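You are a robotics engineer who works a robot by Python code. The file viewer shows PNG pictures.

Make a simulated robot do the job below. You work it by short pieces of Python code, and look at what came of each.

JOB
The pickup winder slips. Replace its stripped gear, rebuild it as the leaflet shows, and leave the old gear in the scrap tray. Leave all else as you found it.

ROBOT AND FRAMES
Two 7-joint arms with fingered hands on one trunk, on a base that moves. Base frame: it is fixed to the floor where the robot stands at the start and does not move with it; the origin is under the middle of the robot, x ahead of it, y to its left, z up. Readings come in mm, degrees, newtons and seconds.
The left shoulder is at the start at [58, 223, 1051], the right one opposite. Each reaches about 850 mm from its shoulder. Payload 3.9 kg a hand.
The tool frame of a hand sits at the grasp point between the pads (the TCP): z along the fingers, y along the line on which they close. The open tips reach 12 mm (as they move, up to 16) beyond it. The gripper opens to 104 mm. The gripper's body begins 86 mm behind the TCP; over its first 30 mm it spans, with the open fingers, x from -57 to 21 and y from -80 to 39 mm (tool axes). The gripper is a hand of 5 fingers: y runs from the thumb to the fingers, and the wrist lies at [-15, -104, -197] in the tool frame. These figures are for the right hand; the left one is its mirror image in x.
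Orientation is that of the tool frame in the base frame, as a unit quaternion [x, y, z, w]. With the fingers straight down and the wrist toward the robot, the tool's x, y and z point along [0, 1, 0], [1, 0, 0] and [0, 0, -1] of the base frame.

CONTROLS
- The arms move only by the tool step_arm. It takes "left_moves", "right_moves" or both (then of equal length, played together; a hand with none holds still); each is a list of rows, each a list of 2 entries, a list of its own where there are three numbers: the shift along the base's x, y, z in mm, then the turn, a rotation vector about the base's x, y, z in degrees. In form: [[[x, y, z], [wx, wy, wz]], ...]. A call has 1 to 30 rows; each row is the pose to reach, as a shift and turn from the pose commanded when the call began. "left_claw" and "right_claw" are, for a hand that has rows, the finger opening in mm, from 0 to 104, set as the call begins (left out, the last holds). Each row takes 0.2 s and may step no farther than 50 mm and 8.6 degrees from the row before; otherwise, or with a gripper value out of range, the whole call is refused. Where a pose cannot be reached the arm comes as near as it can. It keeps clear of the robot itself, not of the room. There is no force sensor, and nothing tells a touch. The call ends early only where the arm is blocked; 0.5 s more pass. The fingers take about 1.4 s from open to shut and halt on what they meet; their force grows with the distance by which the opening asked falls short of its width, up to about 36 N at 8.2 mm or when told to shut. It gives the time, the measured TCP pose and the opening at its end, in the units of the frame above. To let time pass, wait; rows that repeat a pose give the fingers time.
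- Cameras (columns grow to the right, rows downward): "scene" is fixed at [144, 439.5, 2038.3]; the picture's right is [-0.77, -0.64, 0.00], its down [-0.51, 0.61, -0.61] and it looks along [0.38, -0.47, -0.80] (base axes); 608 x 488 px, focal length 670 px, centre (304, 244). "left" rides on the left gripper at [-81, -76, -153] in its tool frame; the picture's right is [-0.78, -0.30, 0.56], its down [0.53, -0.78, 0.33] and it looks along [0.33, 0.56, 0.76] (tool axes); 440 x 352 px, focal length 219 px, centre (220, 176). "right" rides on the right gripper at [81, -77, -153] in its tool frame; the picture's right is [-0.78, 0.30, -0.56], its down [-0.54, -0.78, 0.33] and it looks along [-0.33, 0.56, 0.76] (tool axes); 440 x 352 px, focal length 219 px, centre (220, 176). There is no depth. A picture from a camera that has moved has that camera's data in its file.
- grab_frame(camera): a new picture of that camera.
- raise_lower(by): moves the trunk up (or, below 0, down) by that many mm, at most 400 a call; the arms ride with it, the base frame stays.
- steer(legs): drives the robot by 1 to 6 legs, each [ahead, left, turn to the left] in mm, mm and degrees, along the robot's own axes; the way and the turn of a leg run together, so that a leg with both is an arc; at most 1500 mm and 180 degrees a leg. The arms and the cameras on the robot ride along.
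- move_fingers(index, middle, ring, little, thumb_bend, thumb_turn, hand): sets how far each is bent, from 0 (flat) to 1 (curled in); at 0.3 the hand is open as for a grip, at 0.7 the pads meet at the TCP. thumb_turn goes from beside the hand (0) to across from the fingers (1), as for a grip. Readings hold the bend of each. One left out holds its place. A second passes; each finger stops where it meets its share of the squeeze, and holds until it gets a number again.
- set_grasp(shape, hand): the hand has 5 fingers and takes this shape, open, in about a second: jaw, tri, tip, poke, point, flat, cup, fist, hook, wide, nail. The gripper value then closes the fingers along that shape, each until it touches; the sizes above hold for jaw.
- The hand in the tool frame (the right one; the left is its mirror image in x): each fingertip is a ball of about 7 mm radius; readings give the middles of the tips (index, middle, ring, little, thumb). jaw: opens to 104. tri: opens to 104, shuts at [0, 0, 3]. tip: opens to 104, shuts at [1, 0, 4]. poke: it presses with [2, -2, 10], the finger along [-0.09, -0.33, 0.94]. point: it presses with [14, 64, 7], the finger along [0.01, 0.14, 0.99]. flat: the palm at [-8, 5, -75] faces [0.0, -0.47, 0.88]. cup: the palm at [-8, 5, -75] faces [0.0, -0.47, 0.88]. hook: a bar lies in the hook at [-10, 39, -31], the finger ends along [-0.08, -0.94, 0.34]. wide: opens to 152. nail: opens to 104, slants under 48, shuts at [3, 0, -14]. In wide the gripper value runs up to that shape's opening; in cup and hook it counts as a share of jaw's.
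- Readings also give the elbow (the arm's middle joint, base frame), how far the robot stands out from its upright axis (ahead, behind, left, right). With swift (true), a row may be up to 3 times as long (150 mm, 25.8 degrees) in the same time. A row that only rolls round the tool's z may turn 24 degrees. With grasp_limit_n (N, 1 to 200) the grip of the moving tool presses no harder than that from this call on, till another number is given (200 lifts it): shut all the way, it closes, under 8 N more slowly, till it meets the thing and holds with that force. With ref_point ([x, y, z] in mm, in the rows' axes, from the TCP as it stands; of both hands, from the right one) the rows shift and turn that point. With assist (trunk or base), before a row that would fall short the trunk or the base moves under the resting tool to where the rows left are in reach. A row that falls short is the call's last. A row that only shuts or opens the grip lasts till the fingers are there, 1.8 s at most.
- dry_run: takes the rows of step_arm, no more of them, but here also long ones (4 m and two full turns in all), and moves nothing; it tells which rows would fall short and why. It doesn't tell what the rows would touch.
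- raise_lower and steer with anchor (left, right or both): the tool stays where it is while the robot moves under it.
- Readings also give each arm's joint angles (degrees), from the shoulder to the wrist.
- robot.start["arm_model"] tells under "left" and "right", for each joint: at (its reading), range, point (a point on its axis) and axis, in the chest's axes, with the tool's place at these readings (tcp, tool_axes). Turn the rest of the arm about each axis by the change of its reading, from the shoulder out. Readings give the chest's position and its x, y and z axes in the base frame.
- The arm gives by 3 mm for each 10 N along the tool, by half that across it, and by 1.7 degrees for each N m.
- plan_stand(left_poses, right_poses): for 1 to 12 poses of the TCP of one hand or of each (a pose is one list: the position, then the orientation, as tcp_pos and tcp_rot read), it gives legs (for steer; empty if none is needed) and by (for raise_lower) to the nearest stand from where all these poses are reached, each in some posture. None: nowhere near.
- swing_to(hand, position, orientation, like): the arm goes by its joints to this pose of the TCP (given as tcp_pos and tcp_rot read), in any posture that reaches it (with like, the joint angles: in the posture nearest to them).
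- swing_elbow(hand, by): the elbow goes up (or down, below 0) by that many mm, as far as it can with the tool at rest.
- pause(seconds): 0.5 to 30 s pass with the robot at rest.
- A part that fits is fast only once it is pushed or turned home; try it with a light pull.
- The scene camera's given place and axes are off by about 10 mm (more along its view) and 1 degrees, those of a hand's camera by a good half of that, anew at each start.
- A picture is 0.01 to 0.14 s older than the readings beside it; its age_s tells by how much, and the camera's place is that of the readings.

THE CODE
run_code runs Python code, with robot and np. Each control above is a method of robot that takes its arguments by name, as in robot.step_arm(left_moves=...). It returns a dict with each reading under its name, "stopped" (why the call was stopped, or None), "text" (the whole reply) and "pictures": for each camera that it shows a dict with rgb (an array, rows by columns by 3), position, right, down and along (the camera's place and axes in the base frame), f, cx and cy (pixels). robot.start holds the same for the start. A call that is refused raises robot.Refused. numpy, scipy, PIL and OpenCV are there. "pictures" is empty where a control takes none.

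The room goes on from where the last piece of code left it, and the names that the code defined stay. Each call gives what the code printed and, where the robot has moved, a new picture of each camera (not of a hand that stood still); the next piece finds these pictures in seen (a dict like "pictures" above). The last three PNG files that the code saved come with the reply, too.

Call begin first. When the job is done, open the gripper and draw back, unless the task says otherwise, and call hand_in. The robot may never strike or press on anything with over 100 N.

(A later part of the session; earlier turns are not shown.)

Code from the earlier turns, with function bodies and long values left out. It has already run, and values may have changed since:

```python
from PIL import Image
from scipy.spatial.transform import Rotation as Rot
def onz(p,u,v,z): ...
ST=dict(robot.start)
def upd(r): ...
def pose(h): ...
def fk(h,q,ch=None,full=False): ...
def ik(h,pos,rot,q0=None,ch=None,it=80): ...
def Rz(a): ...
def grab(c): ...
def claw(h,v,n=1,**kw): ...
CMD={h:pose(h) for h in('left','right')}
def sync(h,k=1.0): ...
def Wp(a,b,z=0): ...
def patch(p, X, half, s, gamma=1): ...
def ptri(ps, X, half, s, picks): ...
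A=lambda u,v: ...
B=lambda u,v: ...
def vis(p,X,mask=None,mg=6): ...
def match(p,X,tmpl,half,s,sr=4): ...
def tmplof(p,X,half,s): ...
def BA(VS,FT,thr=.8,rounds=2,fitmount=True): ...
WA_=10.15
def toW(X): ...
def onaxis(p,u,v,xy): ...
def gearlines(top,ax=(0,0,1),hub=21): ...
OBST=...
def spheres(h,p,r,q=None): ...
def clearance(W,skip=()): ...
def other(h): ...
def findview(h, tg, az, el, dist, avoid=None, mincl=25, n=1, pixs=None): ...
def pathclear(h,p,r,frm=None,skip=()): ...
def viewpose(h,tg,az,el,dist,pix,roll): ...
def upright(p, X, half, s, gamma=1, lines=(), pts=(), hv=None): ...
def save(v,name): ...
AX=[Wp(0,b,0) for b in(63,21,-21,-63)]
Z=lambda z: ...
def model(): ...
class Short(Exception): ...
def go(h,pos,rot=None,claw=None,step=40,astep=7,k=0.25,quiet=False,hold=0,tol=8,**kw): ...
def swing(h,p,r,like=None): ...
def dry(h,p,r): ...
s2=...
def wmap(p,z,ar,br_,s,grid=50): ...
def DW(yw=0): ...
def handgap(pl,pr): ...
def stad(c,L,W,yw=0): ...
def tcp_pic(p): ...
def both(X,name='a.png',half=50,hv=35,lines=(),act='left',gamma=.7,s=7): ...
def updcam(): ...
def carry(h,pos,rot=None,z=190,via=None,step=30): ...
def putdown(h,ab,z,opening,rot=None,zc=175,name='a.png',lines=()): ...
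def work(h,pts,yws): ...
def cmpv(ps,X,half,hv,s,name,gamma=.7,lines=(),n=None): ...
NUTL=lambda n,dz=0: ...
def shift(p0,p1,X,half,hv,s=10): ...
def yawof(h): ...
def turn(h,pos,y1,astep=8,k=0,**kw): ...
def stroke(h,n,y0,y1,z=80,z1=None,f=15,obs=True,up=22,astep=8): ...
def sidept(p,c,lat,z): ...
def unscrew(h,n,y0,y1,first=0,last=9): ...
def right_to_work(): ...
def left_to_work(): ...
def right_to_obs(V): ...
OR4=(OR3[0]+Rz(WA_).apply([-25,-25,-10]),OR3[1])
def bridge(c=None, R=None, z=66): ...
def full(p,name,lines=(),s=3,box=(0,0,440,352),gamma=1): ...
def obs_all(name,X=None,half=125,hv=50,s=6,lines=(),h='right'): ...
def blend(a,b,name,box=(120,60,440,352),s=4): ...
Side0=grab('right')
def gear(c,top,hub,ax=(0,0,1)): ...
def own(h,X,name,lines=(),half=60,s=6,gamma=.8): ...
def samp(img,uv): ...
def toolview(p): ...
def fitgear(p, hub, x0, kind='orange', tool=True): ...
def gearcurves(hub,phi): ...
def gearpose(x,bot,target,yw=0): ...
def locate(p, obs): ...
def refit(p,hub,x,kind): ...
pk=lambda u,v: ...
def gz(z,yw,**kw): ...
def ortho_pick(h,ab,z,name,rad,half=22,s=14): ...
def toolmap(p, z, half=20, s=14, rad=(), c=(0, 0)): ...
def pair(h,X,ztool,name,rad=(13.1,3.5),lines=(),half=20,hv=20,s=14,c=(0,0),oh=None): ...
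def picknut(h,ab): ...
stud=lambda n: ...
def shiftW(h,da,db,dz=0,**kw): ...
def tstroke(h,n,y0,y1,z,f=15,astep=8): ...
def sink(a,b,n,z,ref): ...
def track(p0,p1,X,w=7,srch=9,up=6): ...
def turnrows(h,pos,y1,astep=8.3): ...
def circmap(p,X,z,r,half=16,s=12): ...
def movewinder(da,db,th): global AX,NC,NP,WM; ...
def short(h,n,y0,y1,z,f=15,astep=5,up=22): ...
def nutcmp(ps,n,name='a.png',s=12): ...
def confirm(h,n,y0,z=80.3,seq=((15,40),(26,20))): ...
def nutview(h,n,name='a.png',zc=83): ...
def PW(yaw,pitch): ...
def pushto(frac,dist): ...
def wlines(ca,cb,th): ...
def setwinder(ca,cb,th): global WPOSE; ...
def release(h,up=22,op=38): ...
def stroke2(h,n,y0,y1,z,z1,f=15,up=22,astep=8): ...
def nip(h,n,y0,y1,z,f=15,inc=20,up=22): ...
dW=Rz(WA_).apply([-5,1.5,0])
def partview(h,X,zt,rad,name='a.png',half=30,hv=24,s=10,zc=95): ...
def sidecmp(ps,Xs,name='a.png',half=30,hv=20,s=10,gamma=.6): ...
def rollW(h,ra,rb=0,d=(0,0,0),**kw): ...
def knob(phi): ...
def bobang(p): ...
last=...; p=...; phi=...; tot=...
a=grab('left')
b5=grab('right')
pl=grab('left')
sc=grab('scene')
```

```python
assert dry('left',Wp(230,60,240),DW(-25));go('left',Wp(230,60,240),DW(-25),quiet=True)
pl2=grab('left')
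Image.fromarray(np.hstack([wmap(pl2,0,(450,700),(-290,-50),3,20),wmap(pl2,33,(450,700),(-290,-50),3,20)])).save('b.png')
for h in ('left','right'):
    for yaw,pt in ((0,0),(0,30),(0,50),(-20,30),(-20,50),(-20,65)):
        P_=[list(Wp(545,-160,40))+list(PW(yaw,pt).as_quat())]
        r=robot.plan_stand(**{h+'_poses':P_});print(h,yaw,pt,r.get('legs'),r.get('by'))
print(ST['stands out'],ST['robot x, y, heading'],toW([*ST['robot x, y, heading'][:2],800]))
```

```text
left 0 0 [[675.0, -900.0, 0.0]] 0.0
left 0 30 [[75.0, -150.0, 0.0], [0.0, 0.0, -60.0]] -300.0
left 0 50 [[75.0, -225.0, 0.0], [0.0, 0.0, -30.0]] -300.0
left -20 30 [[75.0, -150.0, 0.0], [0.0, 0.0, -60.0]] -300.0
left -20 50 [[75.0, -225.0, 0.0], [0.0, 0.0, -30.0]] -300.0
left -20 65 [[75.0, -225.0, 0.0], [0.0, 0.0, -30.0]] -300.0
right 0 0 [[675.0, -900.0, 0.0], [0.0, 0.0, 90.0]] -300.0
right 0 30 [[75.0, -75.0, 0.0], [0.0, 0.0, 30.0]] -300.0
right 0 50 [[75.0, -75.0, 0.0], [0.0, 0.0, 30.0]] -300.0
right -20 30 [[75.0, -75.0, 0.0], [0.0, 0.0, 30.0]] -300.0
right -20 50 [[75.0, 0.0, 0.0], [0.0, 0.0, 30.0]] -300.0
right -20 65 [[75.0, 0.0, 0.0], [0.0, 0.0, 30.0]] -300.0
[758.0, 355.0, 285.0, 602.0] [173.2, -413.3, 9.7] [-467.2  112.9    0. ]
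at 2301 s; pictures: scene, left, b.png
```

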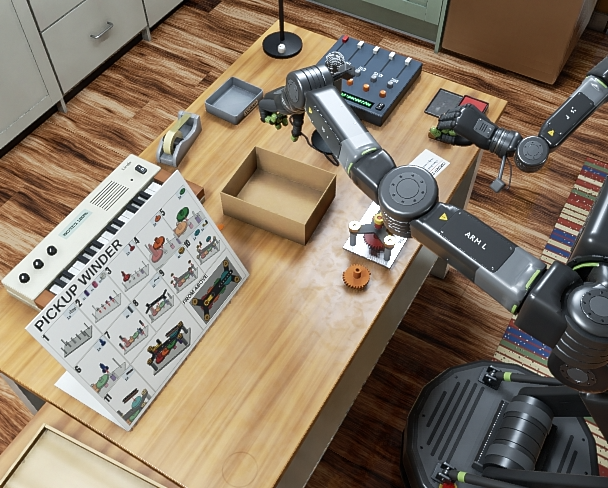

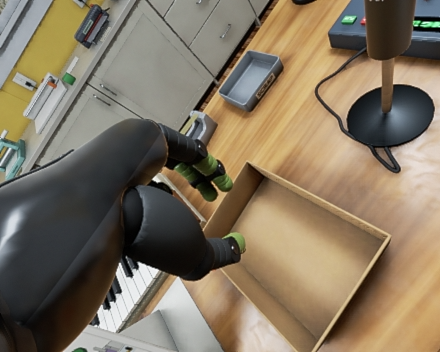

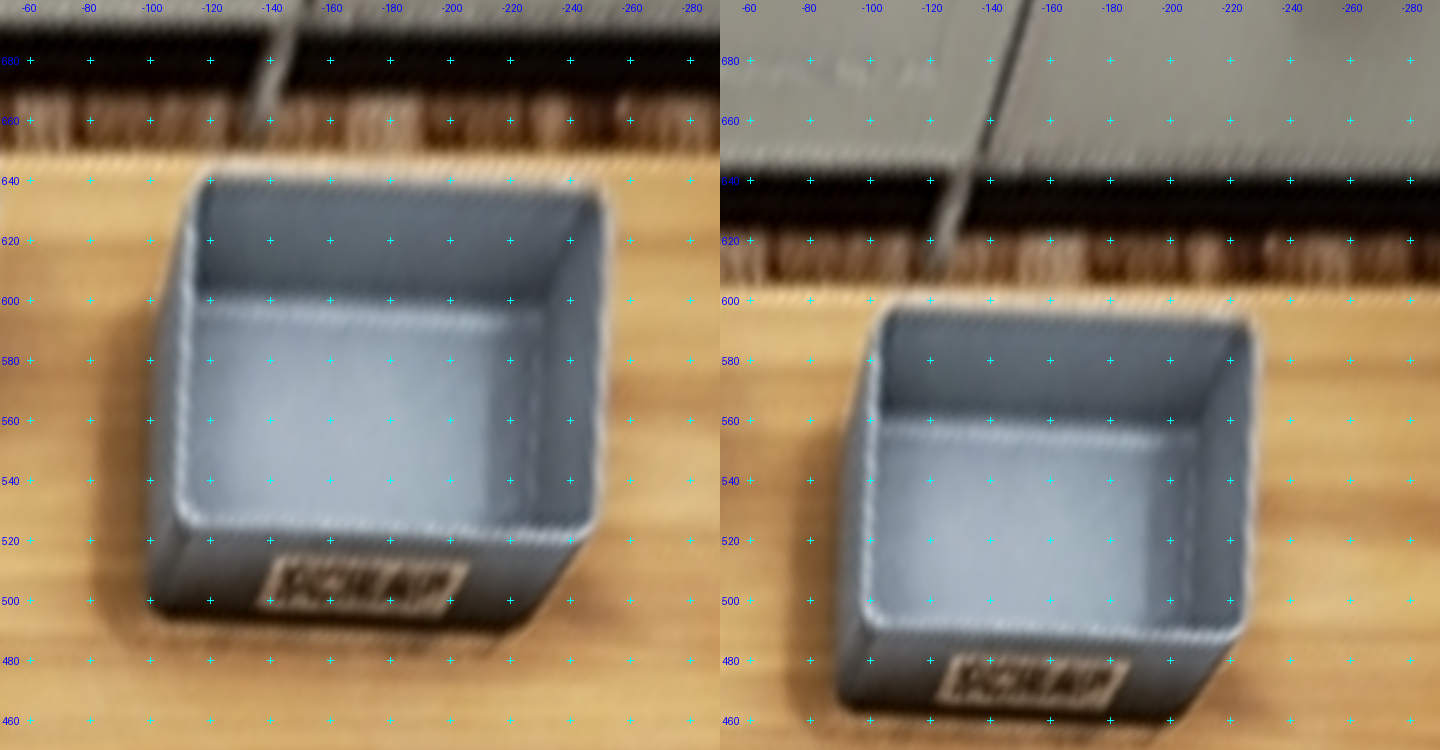

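```python
Image.fromarray(wmap(sc,-800,(-1000,2200),(-2200,1200),0.35,200)).save('a.png')
print(ST['chest position'],ST['chest axes'],ST['trunk travel left (down, up)'])
```

```text
[154.8, -419.0, 1204.1] [[0.9859, 0.1657, -0.0221], [-0.1658, 0.9862, 0.0012], [0.022, 0.0025, 0.9998]] [-319.0, 72.0]
at 2301 s; pictures: a.png
```

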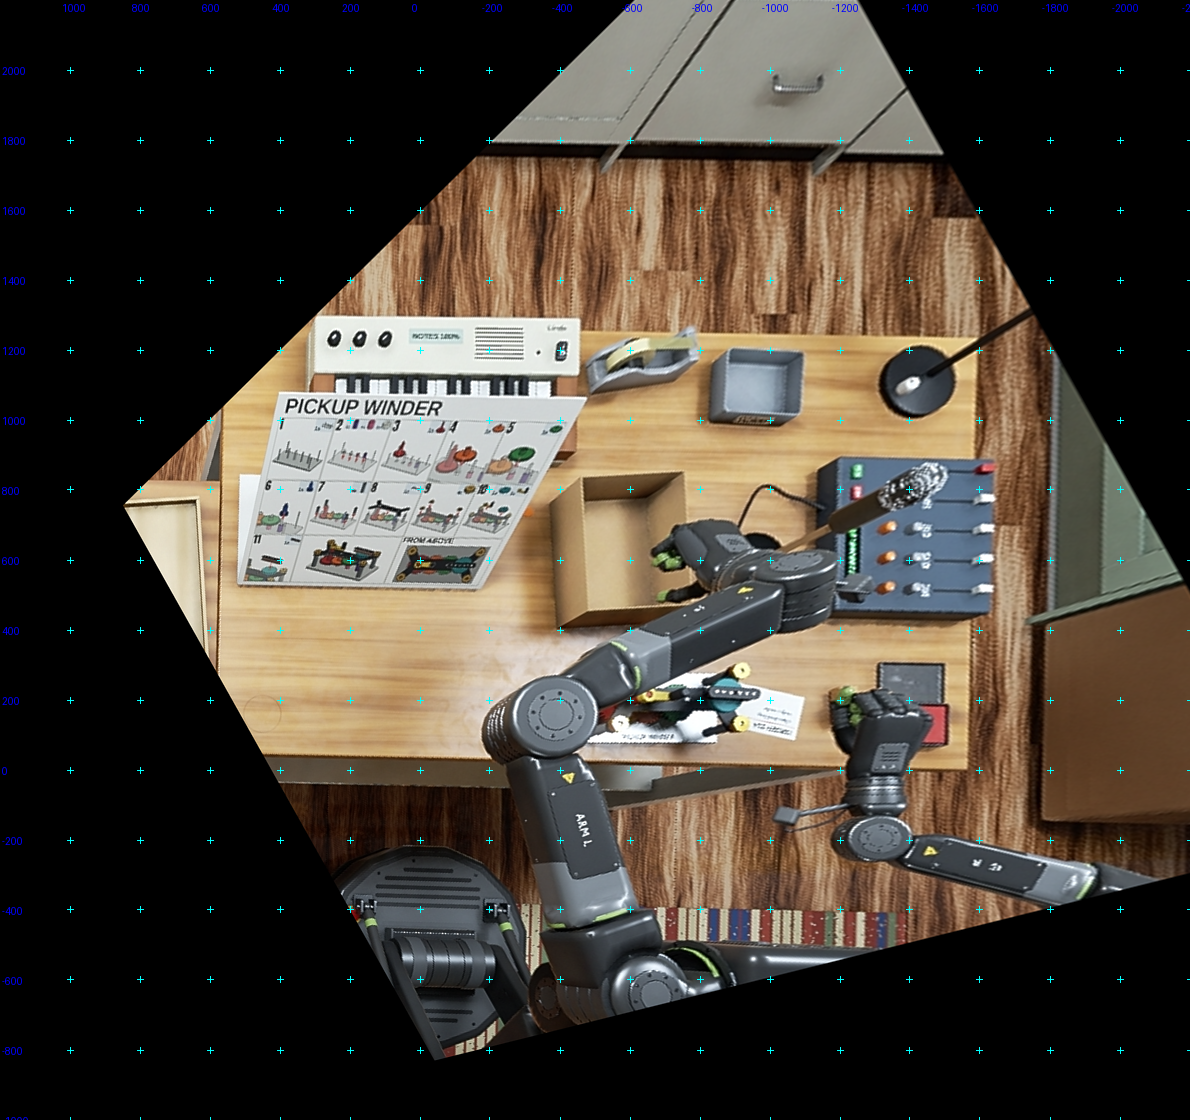

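```python
OBST['winder']=([-62,-118,0],[62,118,118]);OBST['tape']=([530,-60,0],[640,110,75]);OBST['mic']=([195,-240,0],[305,-125,60]);OBST['mic2']=([200,-215,0],[280,-140,290]);OBST['mixer']=([120,-580,0],[440,-280,90]);OBST['keys']=([400,110,0],[650,750,80]);OBST['parts']=([-50,145,0],[20,215,42])
def chest_at(a0,b0,psi,z):
    f=(1204-z)/149.;x=-19+35*f;pt=1.3+8.3*f
    Rh=Rz(WA_+psi);return Wp(a0,b0,z-800)+Rh.apply([x,0,0]),(Rh*Rot.from_rotvec([0,pt,0],degrees=True)).as_matrix()
def armsph(h,p,r,q,ch):
    W=spheres(h,p,r);_,_,pts,_=fk(h,q,ch,True)
    return np.vstack([W]+[np.r_[pts[5]+(pts[3]-pts[5])*t,55] for t in(.2,.4,.6,.8,1)]+[np.r_[pts[3]+(pts[1]-pts[3])*t,65] for t in(0,.25,.5,.75,1)]),pts
q0=ST['left_joint angles'];print(q0)
res=[]
for psi in (-35,-50,-65):
  for b0 in (-20,60):
    for zc in (1204,1100):
      for pt in (15,25,35):
        yaw=-22;ch=chest_at(-405,b0,psi,zc);p=Wp(540,-160,42);r=PW(yaw,pt)
        q,e,ea,m=ik('left',p,r,q0,ch)
        if e<1 and ea<0.5:
            W,pts=armsph('left',p,r,q,ch);print(psi,b0,zc,pt,np.round(q).astype(int),'margin',round(m),clearance(W,('desk',)),'elbow',np.round(toW(pts[3])))
```

```text
[91.5, -9.5, -73.9, 21.9, 70.9, -59.4, 7.3]
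-50 -20 1100 25 [ 77  46 -67  29  54 -22  24] margin 27 (np.float64(31.145626058993905), 'tape') elbow [114.  58. 221.]
-50 -20 1100 35 [ 70  50 -64  39  17 -16  62] margin 37 (np.float64(22.87294539586601), 'box') elbow [111.  88. 202.]
-65 -20 1204 25 [  64   51 -127   11   30    5  114] margin 9 (np.float64(31.145626058993905), 'tape') elbow [110.  -9. 294.]
-65 -20 1204 35 [ 40  51 -23  24 -43  -2 102] margin 22 (np.float64(24.15121459456948), 'box') elbow [ 96.  30. 249.]
-65 -20 1100 15 [ 71  70 -66  39  69 -32  20] margin 37 (np.float64(31.527069982148454), 'tape') elbow [142.  56. 246.]
-65 -20 1100 25 [ 65  76 -71  51  47 -21  51] margin 49 (np.float64(31.145626058993905), 'tape') elbow [138.  88. 248.]
-65 -20 1100 35 [ 54  77 -65  56   3 -19  96] margin 54 (np.float64(24.15121459456948), 'box') elbow [134. 104. 241.]
-65 60 1100 15 [ 80  54 -63  19  65 -33  13] margin 17 (np.float64(31.527069982148454), 'tape') elbow [133.  39. 241.]
-65 60 1100 25 [ 72  63 -68  39  44 -25  46] margin 37 (np.float64(31.145626058993905), 'tape') elbow [139.  95. 230.]
-65 60 1100 35 [ 63  65 -64  47   9 -22  81] margin 45 (np.float64(24.15121459456948), 'box') elbow [136. 118. 216.]
at 2301 s; pictures: none, as the robot has not moved
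```

```python
assert dry('left',Wp(20,180,190),DW(0));go('left',Wp(20,180,190),DW(0),quiet=True)
# right hand: a last look at the whole winder, then tuck
print(toW(CMD['right'][0]),toW(OR4[0]))
pm=Wp(40,-170,205);assert dry('right',pm,CMD['right'][1]);go('right',pm,quiet=True)
pm=Wp(-20,-200,230);assert dry('right',pm,DW(0));print(pathclear('right',pm,DW(0)));go('right',pm,DW(0))
upd(robot.set_grasp(shape='jaw',hand='right'))
go('left',Wp(-15,180,78),DW(0),claw=34,step=20)
q=ortho_pick('left',(-15,180),40,'a.png',[7.5,3.5],half=18,s=14)
Image.fromarray(wmap(q,22,(-55,25),(140,220),9,0)).save('b.png')
```

```text
[ -17.3 -183.1  162.6] [-99.  -62.8 107.2]
(np.float64(69.00734761132351), 'winder')
right W [ -18.5 -198.9  228.4] err [ 1.2  1.3 -1.6] ang [0.1 0.1 0.1] gap 95.9 q [ 96  74 -91 122  65 -68  52]
left W [-14.7 179.   78.7] err [ 0.5 -0.9  0.7] ang [ 0.  -0.3 -0.1] gap 32.5 q [ 77  32 -98 114  34 -80  92]
at 2310 s; pictures: scene, right, left, a.png, b.png
```

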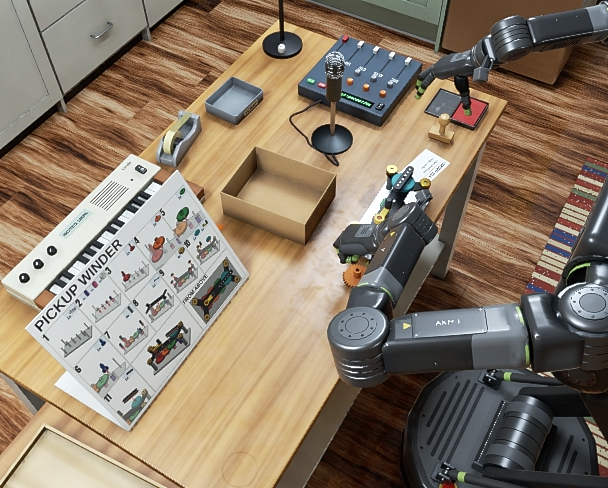

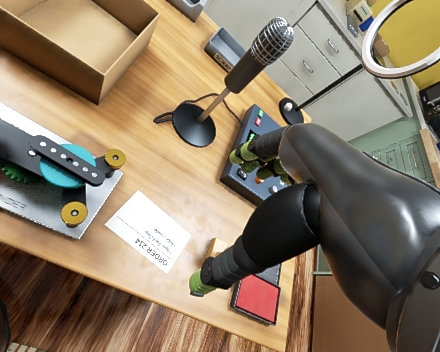

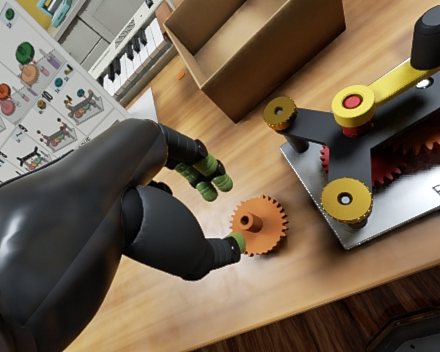

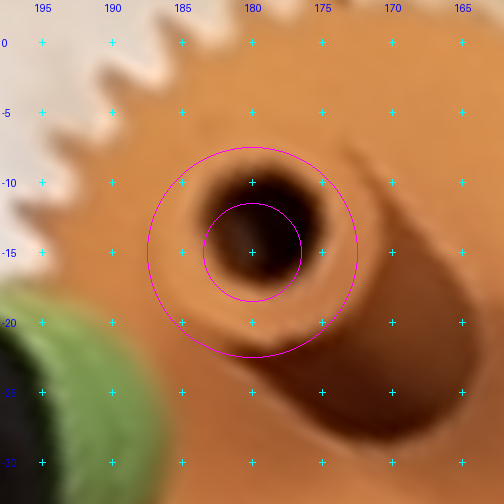

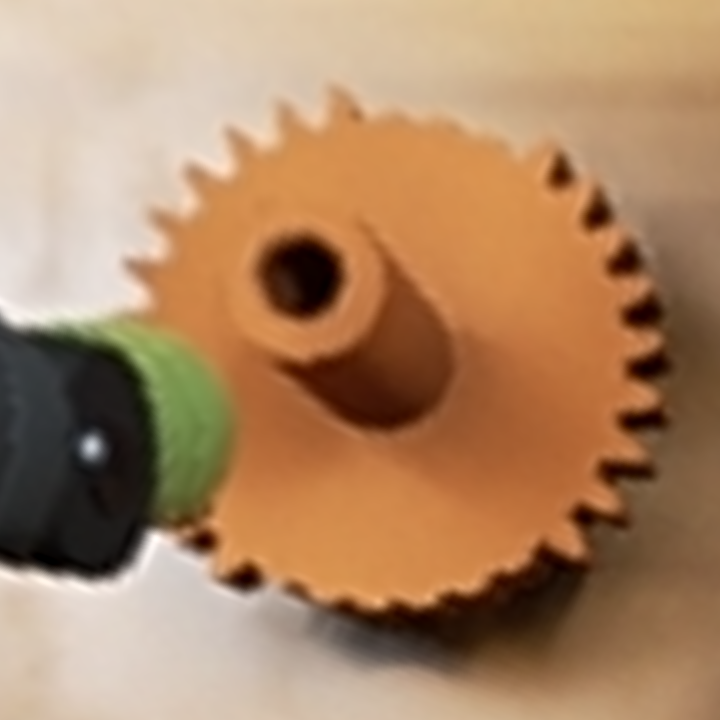

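```python
go('left',Wp(-14.0,179.3,34.5),step=6,quiet=True)
claw('left',15,2,grasp_limit_n=25);claw('left',8.5,3)
go('left',CMD['left'][0]+Z(15),step=3,k=0,quiet=True);print(ST['left_finger_gap'],ST['left_fingertips'])
upd(robot.pause(seconds=2))
a=grab('left');G0=a;Image.fromarray(toolmap(a,-5.5,40,8,(7.5,),(0,0))).save('a.png');print(ST['left_finger_gap'],ST['left_fingertips'])
```

```text
9.9 [[-7.6, 12.1, 3.9], [9.6, 12.6, 4.3], [25.4, -4.1, -66.2], [36.6, -5.0, -71.0], [0.3, -10.8, 2.9]]
10.7 [[-8.1, 11.7, 3.3], [8.9, 11.9, 3.7], [25.4, -4.1, -66.2], [36.6, -5.0, -71.0], [0.0, -10.0, 2.5]]
at 2318 s; pictures: scene, left, a.png
```

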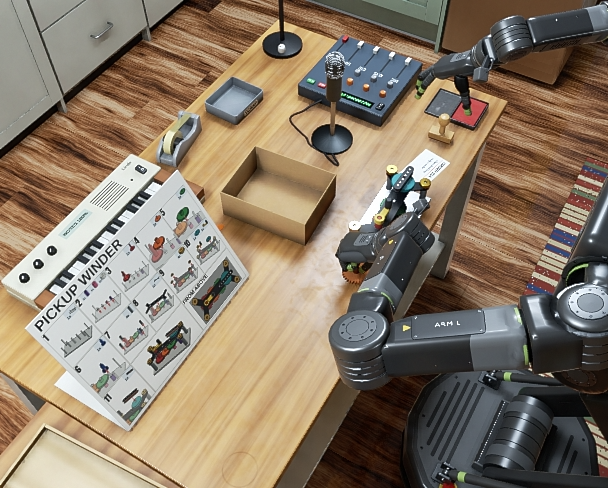

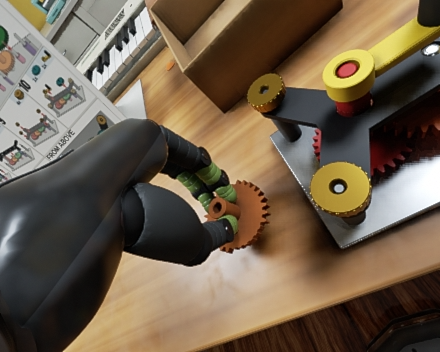

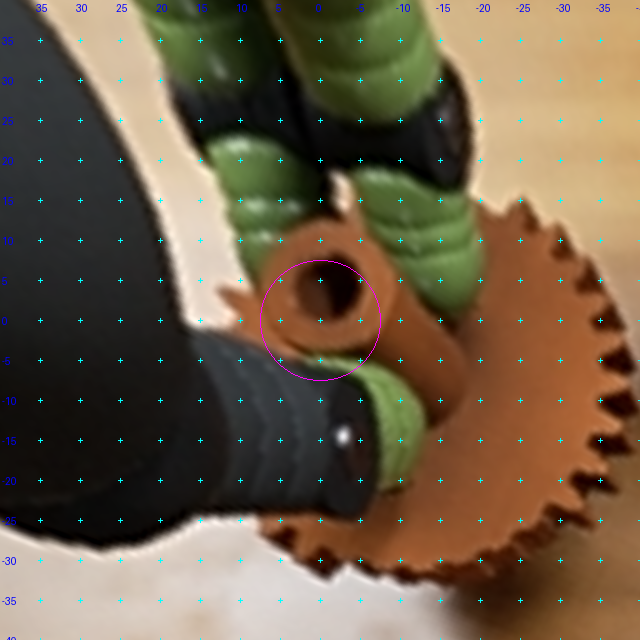

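```python
go('left',Wp(-14,190,170),step=12,quiet=True)
assert dry('left',Wp(200,85,170),DW(-20));print(pathclear('left',Wp(200,85,170),DW(-20),skip=('parts',)))
go('left',Wp(200,85,170),DW(-20),step=15,astep=4);print(ST['left_finger_gap'],ST['left_elbow'])
assert dry('right',Wp(-110,-270,240),DW(-45));go('right',Wp(-110,-270,240),DW(-45))
print(ST['stands out'],toW(ST['right_elbow']))
q=np.array(ST['left_joint angles'])
for (a0,b0,ps) in ((-467,113,0),(-436,46,0),(-405,-20,0),(-405,-20,-18),(-405,-20,-35),(-405,-20,-52),(-405,-20,-70)):
    ch=chest_at(a0,b0,ps,1204);q,e,ea,m=ik('left',*CMD['left'],q,ch);W,pts=armsph('left',*CMD['left'],q,ch);print(ps,np.round(q).astype(int),round(e,1),round(m),clearance(W,('desk','parts')),np.round(toW(pts[3])))
```

```text
(np.float64(65.69167841618807), 'winder')
left W [199.3  84.9 168.7] err [-0.7 -0.2 -1.3] ang [0.2 0.3 0.2] gap 10.1 q [ 86   5 -87  50  66 -56  32]
10.1 [475.7, -130.9, 1178.8]
right W [-109.3 -270.6  239.5] err [ 0.8 -0.4 -0.5] ang [ 0.2 -0.3 -0.2] gap 101.3 q [100  83 -92 136  58 -98  94]
[720.0, 355.0, 297.0, 614.0] [-396.1 -434.   413.5]
0 [ 82   2 -77  48  58 -60  29] 0.0 25 (np.float64(101.63942702325369), 'box') [-122.  333.  356.]
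0 [ 79  17 -75  69  56 -64  33] 0.0 40 (np.float64(101.63942702325369), 'box') [-104.  351.  340.]
0 [ 76  30 -73  83  57 -66  33] 0.0 49 (np.float64(101.63942702325369), 'box') [-100.  353.  333.]
-18 [ 71  58 -70 102  55 -67  44] 0.0 42 (np.float64(101.63942702325369), 'box') [-61. 386. 344.]
-35 [ 60  86 -64 116  57 -61  53] 0.0 28 (np.float64(101.63942702325369), 'box') [-41. 398. 389.]
-52 [ 53 118 -73 125  57 -42  64] 0.0 19 (np.float64(101.63942702325369), 'box') [-42. 367. 491.]
-70 [ 48 144 -94 128  48 -20  75] 0.0 3 (np.float64(101.63942702325369), 'box') [-55. 285. 575.]
at 2326 s; pictures: scene, right, left
```

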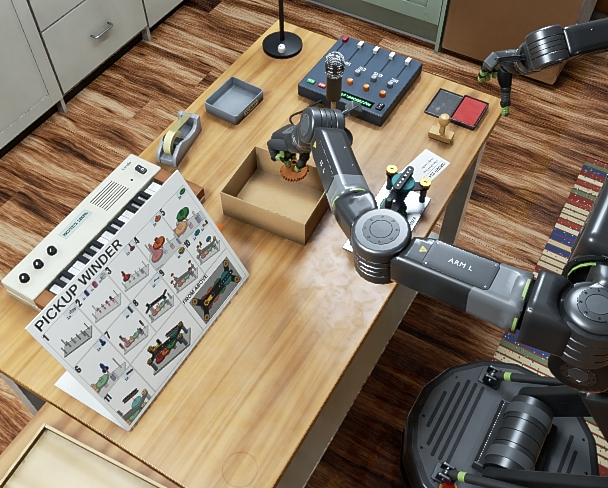

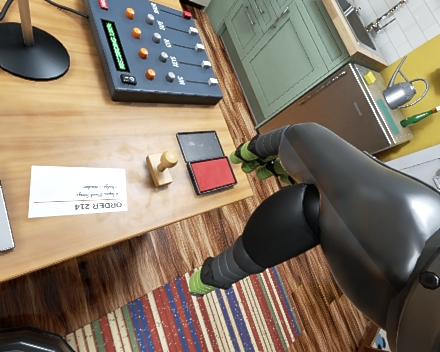

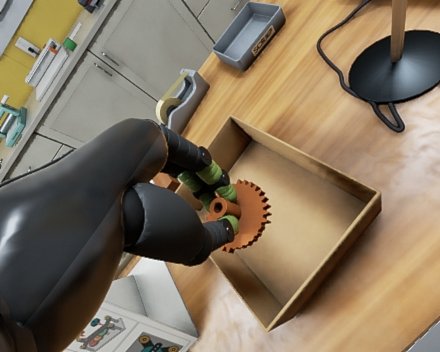

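```python
def rep(r):
    x,y,hd=ST['robot x, y, heading'];print(r.get('stopped'),[l for l in r['text'].split('\n') if not l.startswith(('left_','right_','chest','trunk','stands','robot x','time'))],'base',toW([x,y,800])[:2],round(hd-WA_,1),'tcp',toW(pose('left')[0]),'gap',ST['left_finger_gap'],'q',np.round(ST['left_joint angles']).astype(int),'elbow',toW(ST['left_elbow']),'chest z',ST['chest position'][2])
r=upd(robot.steer(legs=[[58,-133,0]],anchor='left'));rep(r)
assert not r.get('stopped')
r=upd(robot.steer(legs=[[0,0,-35]],anchor='left'));rep(r)
sync('left');sync('right')
```

```text
None [] base [-410.1  -22.1] -0.7 tcp [201.   86.4 170.2] gap 10.5 q [ 87  32 -88  85  63 -59  40] elbow [-101.   357.6  381.6] chest z 1204.9
None [] base [-408.9  -25.1] -35.4 tcp [199.2  88.9 172.5] gap 10.5 q [ 82  86 -86 117  56 -63  56] elbow [-42.4 390.4 397.8] chest z 1206.1
at 2336 s; pictures: scene, right, left
```

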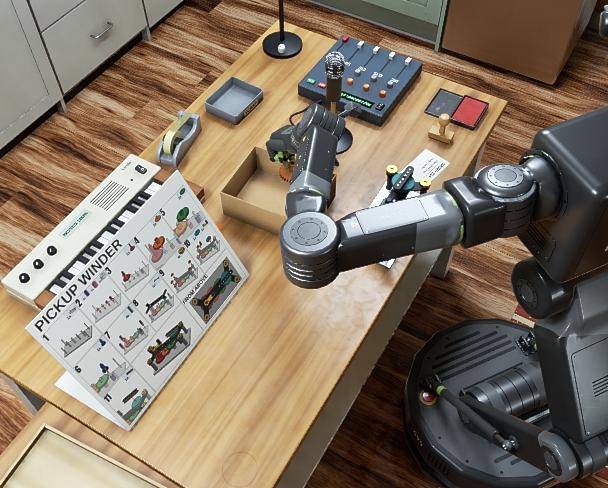

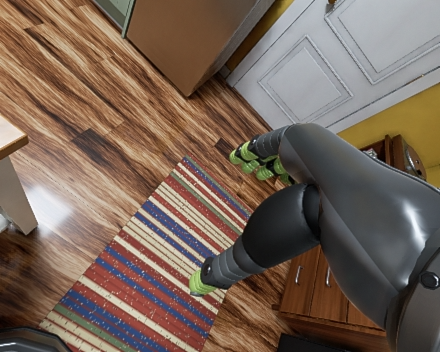

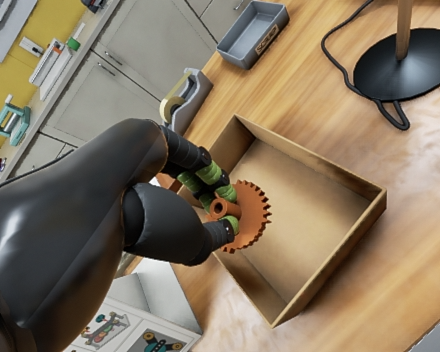

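```python
pr=grab('right')
for uv in ((278,318),(292,258),(290,342)): print(toW(onz(pr,*uv,0)))
print(ST['stands out'],toW(ST['right_elbow']))
q=np.array(ST['left_joint angles'])
for ps,zc,w,yaw,pt in ((-35,1204,(330,30,175),-22,0),(-52,1204,(330,30,175),-22,0),(-68,1204,(330,30,175),-22,0),(-68,1120,(330,30,175),-22,0),(-68,1120,(430,-40,160),-22,10),(-68,1120,(540,-158,110),-22,15),(-68,1120,(540,-158,44),-22,15),(-68,1120,(540,-158,44),-22,8),(-68,1080,(540,-158,44),-22,8),(-68,1055,(540,-158,44),-22,0)):
    ch=chest_at(-409,-25,ps,zc);q,e,ea,m=ik('left',Wp(*w),PW(yaw,pt),q,ch);W,pts=armsph('left',Wp(*w),PW(yaw,pt),q,ch);print(ps,zc,w,pt,np.round(q).astype(int),round(e,1),round(m),clearance(W,('desk','parts')),np.round(toW(pts[3])))
```

```text
[-1491.6  -851.9  -800. ]
[-1480.4 -1284.2  -800. ]
[-1642.7  -777.8  -800. ]
[481.0, 356.0, 638.0, 594.0] [-682.1 -502.   409.4]
-35 1204 (330, 30, 175) 0 [ 75  65 -72  80  64 -59  32] 0.0 56 (np.float64(74.49665401973715), 'leaf') [ 26. 299. 366.]
-52 1204 (330, 30, 175) 0 [ 61  95 -67  94  70 -51  39] 0.0 50 (np.float64(93.27109891948786), 'leaf') [ 36. 304. 415.]
-68 1204 (330, 30, 175) 0 [ 56 122 -82 100  79 -33  40] 0.0 25 (np.float64(101.2448710489169), 'mic2') [ 29. 265. 494.]
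-68 1120 (330, 30, 175) 0 [ 76 126 -74 101  85 -54  28] 0.0 21 (np.float64(91.48993500564777), 'leaf') [  8. 280. 380.]
-68 1120 (430, -40, 160) 10 [ 72 110 -73  84  75 -43  32] 0.0 37 (np.float64(37.543844100079056), 'mic2') [ 75. 218. 358.]
-68 1120 (540, -158, 110) 15 [ 70  77 -61  42  69 -38  17] 0.0 40 (np.float64(53.9384504234357), 'mic2') [139.  59. 284.]
-68 1120 (540, -158, 44) 15 [ 59  72 -56  37  71 -30  16] 0.0 35 (np.float64(29.58524949378654), 'tape') [137.  45. 256.]
-68 1120 (540, -158, 44) 8 [ 70  64 -48  20  71 -40  -2] 0.0 18 (np.float64(30.09412903302875), 'tape') [136.  -7. 257.]
-68 1080 (540, -158, 44) 8 [ 70  70 -46  31  67 -46   5] 0.0 29 (np.float64(30.09412903302875), 'tape') [143.  17. 227.]
-68 1055 (540, -158, 44) 0 [ 96  59 -34   3  45 -54 -13] 5.2 1 (np.float64(8.92276754764137), 'mic2') [142. -57. 253.]
at 2336 s; pictures: none, as the robot has not moved
```

```python
assert dry('left',Wp(330,30,175),DW(-22));go('left',Wp(330,30,175),DW(-22),step=15)
r=upd(robot.steer(legs=[[0,0,-32]],anchor='left'));rep(r)
assert not r.get('stopped')
r=upd(robot.raise_lower(by=-100,anchor='left'));rep(r)
sync('left');sync('right')
pl3=grab('left')
Image.fromarray(wmap(pl3,33,(450,650),(-270,-50),3,20)).save('b.png')
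```

```text
left W [331.2  31.2 177.1] err [1.  1.4 2.1] ang [0.  0.  0.1] gap 10.4 q [ 85  65 -86  83  65 -58  38]
None [] base [-409.5  -24.6] -67.5 tcp [331.5  32.8 175.2] gap 10.4 q [ 78 118 -89 102  70 -48  40] elbow [ 30.3 287.7 432.8] chest z 1205.2
None [] base [-409.5  -24.6] -67.5 tcp [330.1  34.4 175.6] gap 10.5 q [ 79 124 -70 102  82 -60  30] elbow [ 15.1 281.8 356.3] chest z 1105.5
at 2346 s; pictures: scene, right, left, b.png
```

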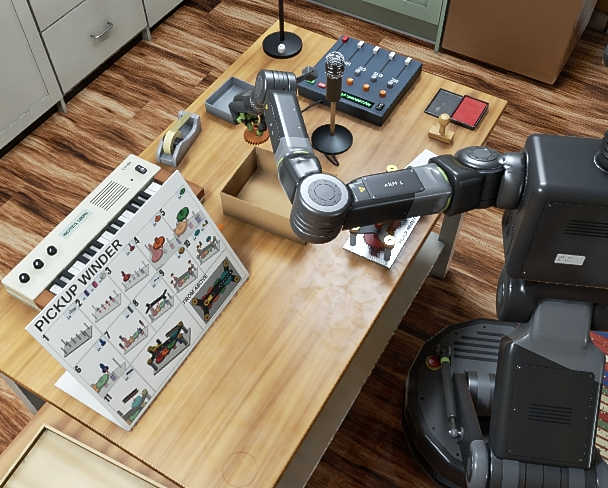

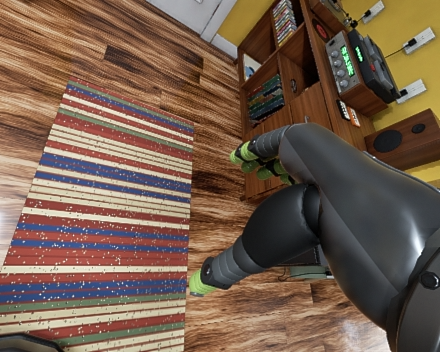

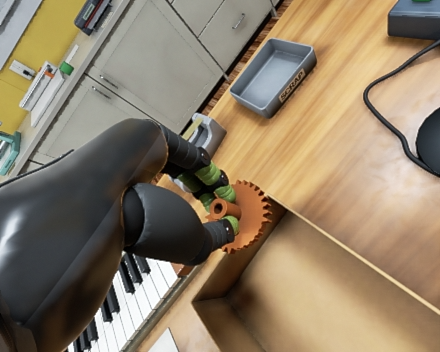

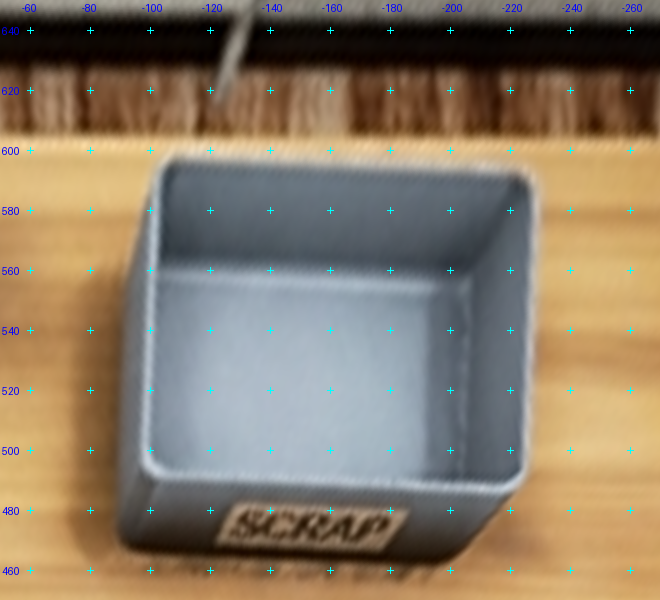

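```python
for w,pt in (((440,-15,165),6),((520,-90,140),10),((537,-160,105),12)):
    assert dry('left',Wp(*w),PW(-22,pt)); pc=pathclear('left',Wp(*w),PW(-22,pt),skip=('desk','parts'));assert pc[0]>20,pc
    go('left',Wp(*w),PW(-22,pt),step=14,astep=3);print(pc,'elbow',toW(ST['left_elbow']))
pl4=grab('left');print(dry('left',Wp(537,-160,40),PW(-22,12)))
Image.fromarray(wmap(pl4,33,(450,650),(-270,-50),3,20)).save('b.png')
```

```text
left W [438.7 -19.  164.1] err [-0.6 -4.2 -0.9] ang [ 0.1 -0.2  0.1] gap 9.6 q [ 77 106 -68  79  77 -54  24]
(np.float64(66.56253937354607), 'mic2') elbow [ 81.  209.  327.3]
left W [520.3 -92.  138.2] err [ 0.7 -1.9 -1.8] ang [0.1 0.2 0.1] gap 10.3 q [ 79  85 -65  52  72 -50  15]
(np.float64(58.105898554134725), 'mic2') elbow [131.9 109.8 291.5]
left W [ 536.7 -161.3  103.5] err [-0.1 -1.3 -1.5] ang [-0.1  0.1  0. ] gap 10.3 q [ 79  73 -65  40  67 -44  17]
(np.float64(53.9361799510628), 'tape') elbow [141.   45.2 272.4]
True
at 2353 s; pictures: scene, left, b.png
```

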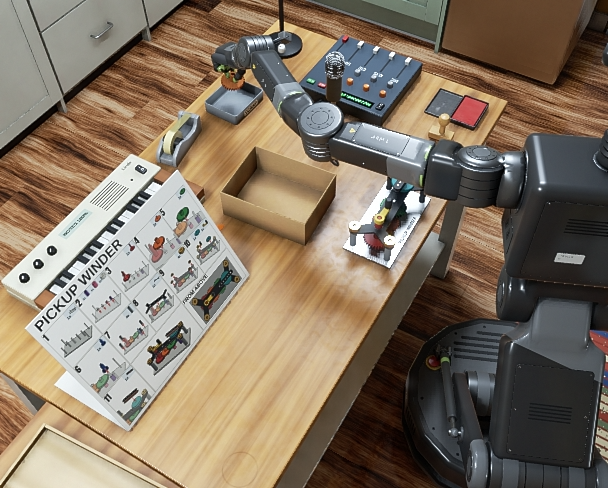

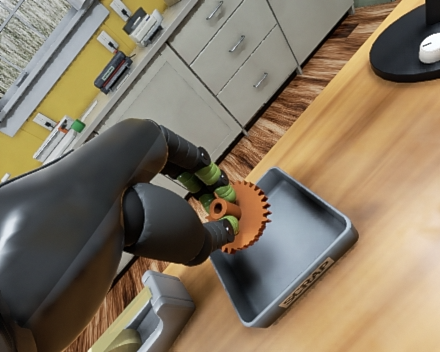

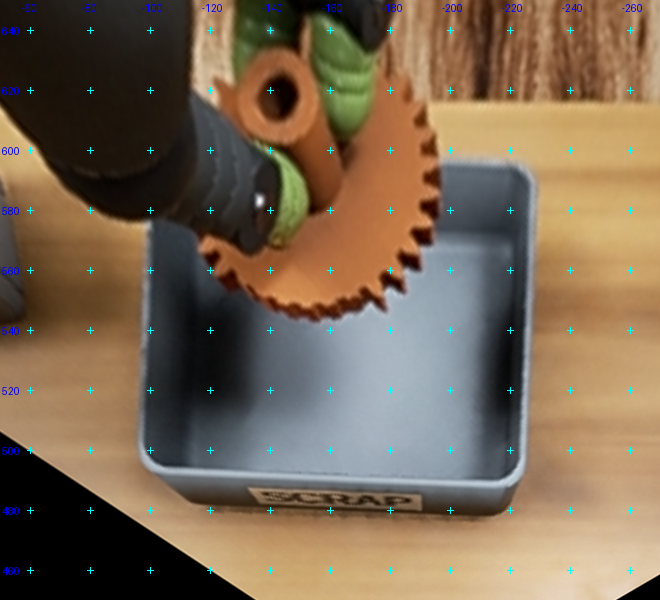

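```python
assert dry('left',Wp(537,-160,39),PW(-22,9))
go('left',Wp(537,-160,55),PW(-22,9),step=8);print(toW(ST['left_elbow']))
go('left',Wp(537,-160,38.5),step=2,k=0);print(toW(ST['left_elbow']))
pl5=grab('left');Image.fromarray(pl5['rgb'][110:330,120:380]).resize((1040,880),Image.LANCZOS).save('a.png')
```

```text
left W [ 538.9 -160.3   54.9] err [ 1.9  0.1 -0.1] ang [-0.1  0.1  0. ] gap 9.2 q [ 75  68 -63  31  72 -41  10]
[139.6  18.9 258.1]
left W [ 535.5 -161.5   39.5] err [-1.2 -1.7  1. ] ang [-0.2  0.2  0. ] gap 9.7 q [ 73  67 -63  30  73 -40  10]
[137.   16.2 249.4]
at 2358 s; pictures: scene, left, a.png
```

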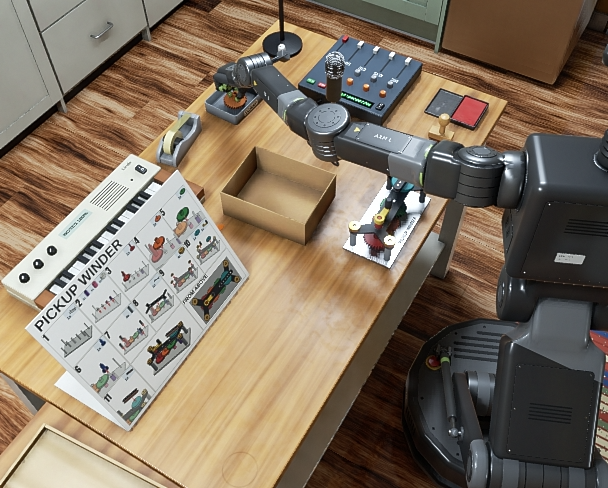

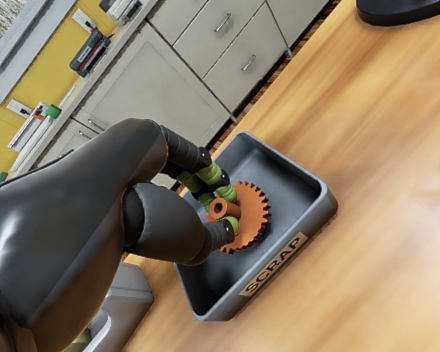

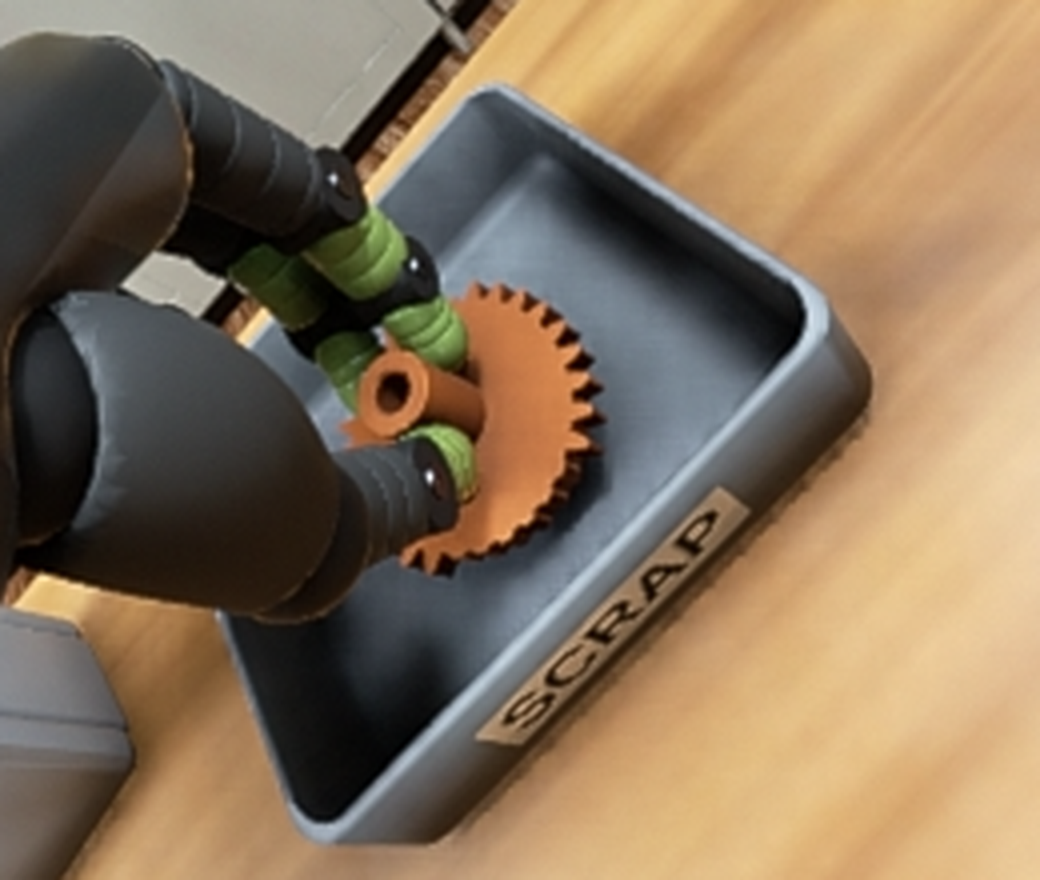

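```python
go('left',CMD['left'][0]-Z(1.5),step=1,k=0,quiet=True)
claw('left',20,2);claw('left',34,2)
go('left',Wp(535,-160,75),step=6,quiet=True)
go('left',Wp(532,-155,115),PW(-22,12),step=12)
pl6=grab('left')
Image.fromarray(wmap(pl6,33,(450,650),(-270,-50),3,20)).save('b.png')
```

```text
left W [ 531.6 -156.5  115.1] err [-0.1 -1.6  0.1] ang [-0.2  0.   0.2] gap 32.6 q [ 82  76 -69  45  67 -45  19]
at 2365 s; pictures: scene, left, b.png
```

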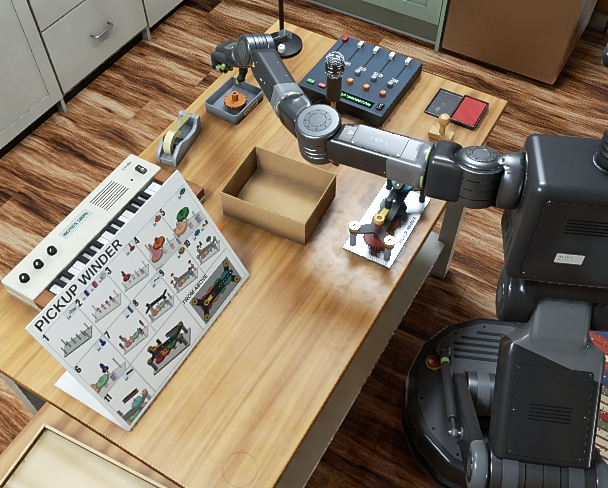

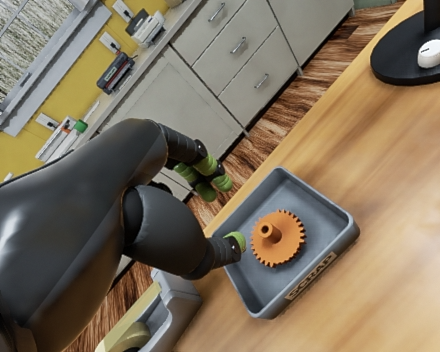

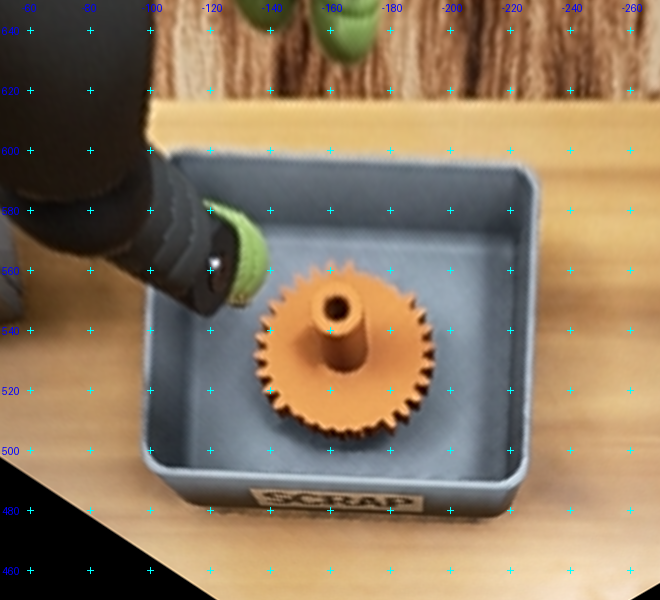

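```python
for w,pt in (((520,-90,145),10),((440,-15,170),6),((330,30,180),0)):
    assert dry('left',Wp(*w),PW(-22,pt));go('left',Wp(*w),PW(-22,pt),step=20,astep=3,quiet=True)
print(toW(ST['left_elbow']))
r=upd(robot.raise_lower(by=100,anchor='left'));rep(r);assert not r.get('stopped')
r=upd(robot.steer(legs=[[0,0,32]],anchor='left'));rep(r);assert not r.get('stopped')
sync('left');assert dry('left',Wp(170,95,200),DW(-20));go('left',Wp(170,95,200),DW(-20),step=25,quiet=True)
r=upd(robot.steer(legs=[[0,0,35]],anchor='left'));rep(r);assert not r.get('stopped')
r=upd(robot.steer(legs=[[-58,133,0]],anchor='left'));rep(r)
sync('left');sync('right')
```

```text
[ 14.1 277.9 351.5]
None [] base [-409.5  -24.6] -67.5 tcp [328.2  28.8 178.7] gap 32.6 q [ 79 118 -88 102  70 -50  40] elbow [ 31.9 284.8 433.4] chest z 1203.0
None [] base [-408.4  -23.5] -35.1 tcp [329.7  26.8 180.8] gap 32.6 q [ 83  64 -81  83  64 -60  37] elbow [ 31.1 292.4 379.8] chest z 1205.2
None [] base [-407.5  -19.6] -0.8 tcp [170.9  91.7 199.2] gap 32.6 q [ 85  36 -82  94  61 -66  42] elbow [-111.9  377.9  377.4] chest z 1202.9
None [] base [-467.7  107.3] -0.7 tcp [170.   87.8 196.3] gap 32.6 q [ 86  11 -82  64  60 -64  38] elbow [-122.   374.2  377.7] chest z 1202.7
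at 2388 s; pictures: scene, right, left
```

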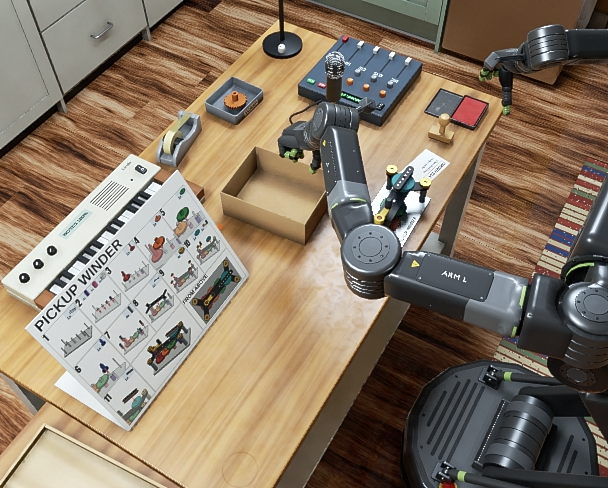

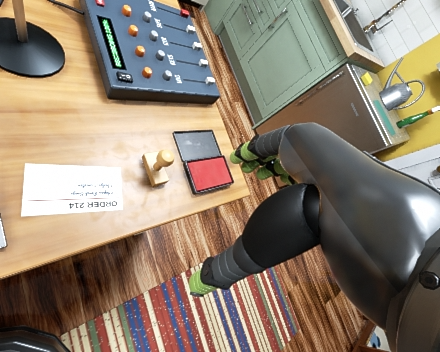

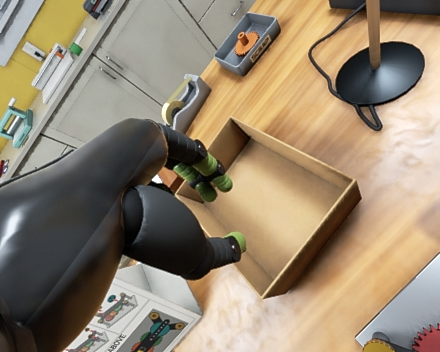

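```python
assert dry('left',Wp(10,130,220),DW(0));go('left',Wp(10,130,220),DW(0),claw=104,quiet=True)
assert dry('right',Wp(0,-190,215),DW(0));go('right',Wp(0,-190,215),DW(0),quiet=True)
V=(OR4[0]+dW+Z(6),OR4[1]);print(pathclear('right',V[0]+Z(35),V[1],frm=(Wp(60,-185,200),V[1])),clearance(spheres('right',*V)))
upd(robot.set_grasp(shape='fist',hand='right'))
pm=Wp(40,-185,205);assert dry('right',pm,V[1]);go('right',pm,V[1],quiet=True)
for pm in (Wp(-100,-130,185),V[0]+Z(35),V[0]):
    assert dry('right',pm,V[1]);pc=pathclear('right',pm,V[1]);assert pc[0]>10,pc
    go('right',pm,V[1],step=25,quiet=True)
fin=grab('right')
Image.fromarray(upright(fin,Wp(-5,2,60),150,5,gamma=.65,hv=80)['rgb']).save('a.png')
sidecmp([Side0,fin],[Wp(0,85,75),Wp(-7,87.6,75)],name='b.png',half=50,hv=45,s=7)
```

```text
(np.float64(22.31716998815491), 'winder') (np.float64(41.51524034853627), 'winder')
at 2400 s; pictures: scene, right, left, a.png, b.png
```

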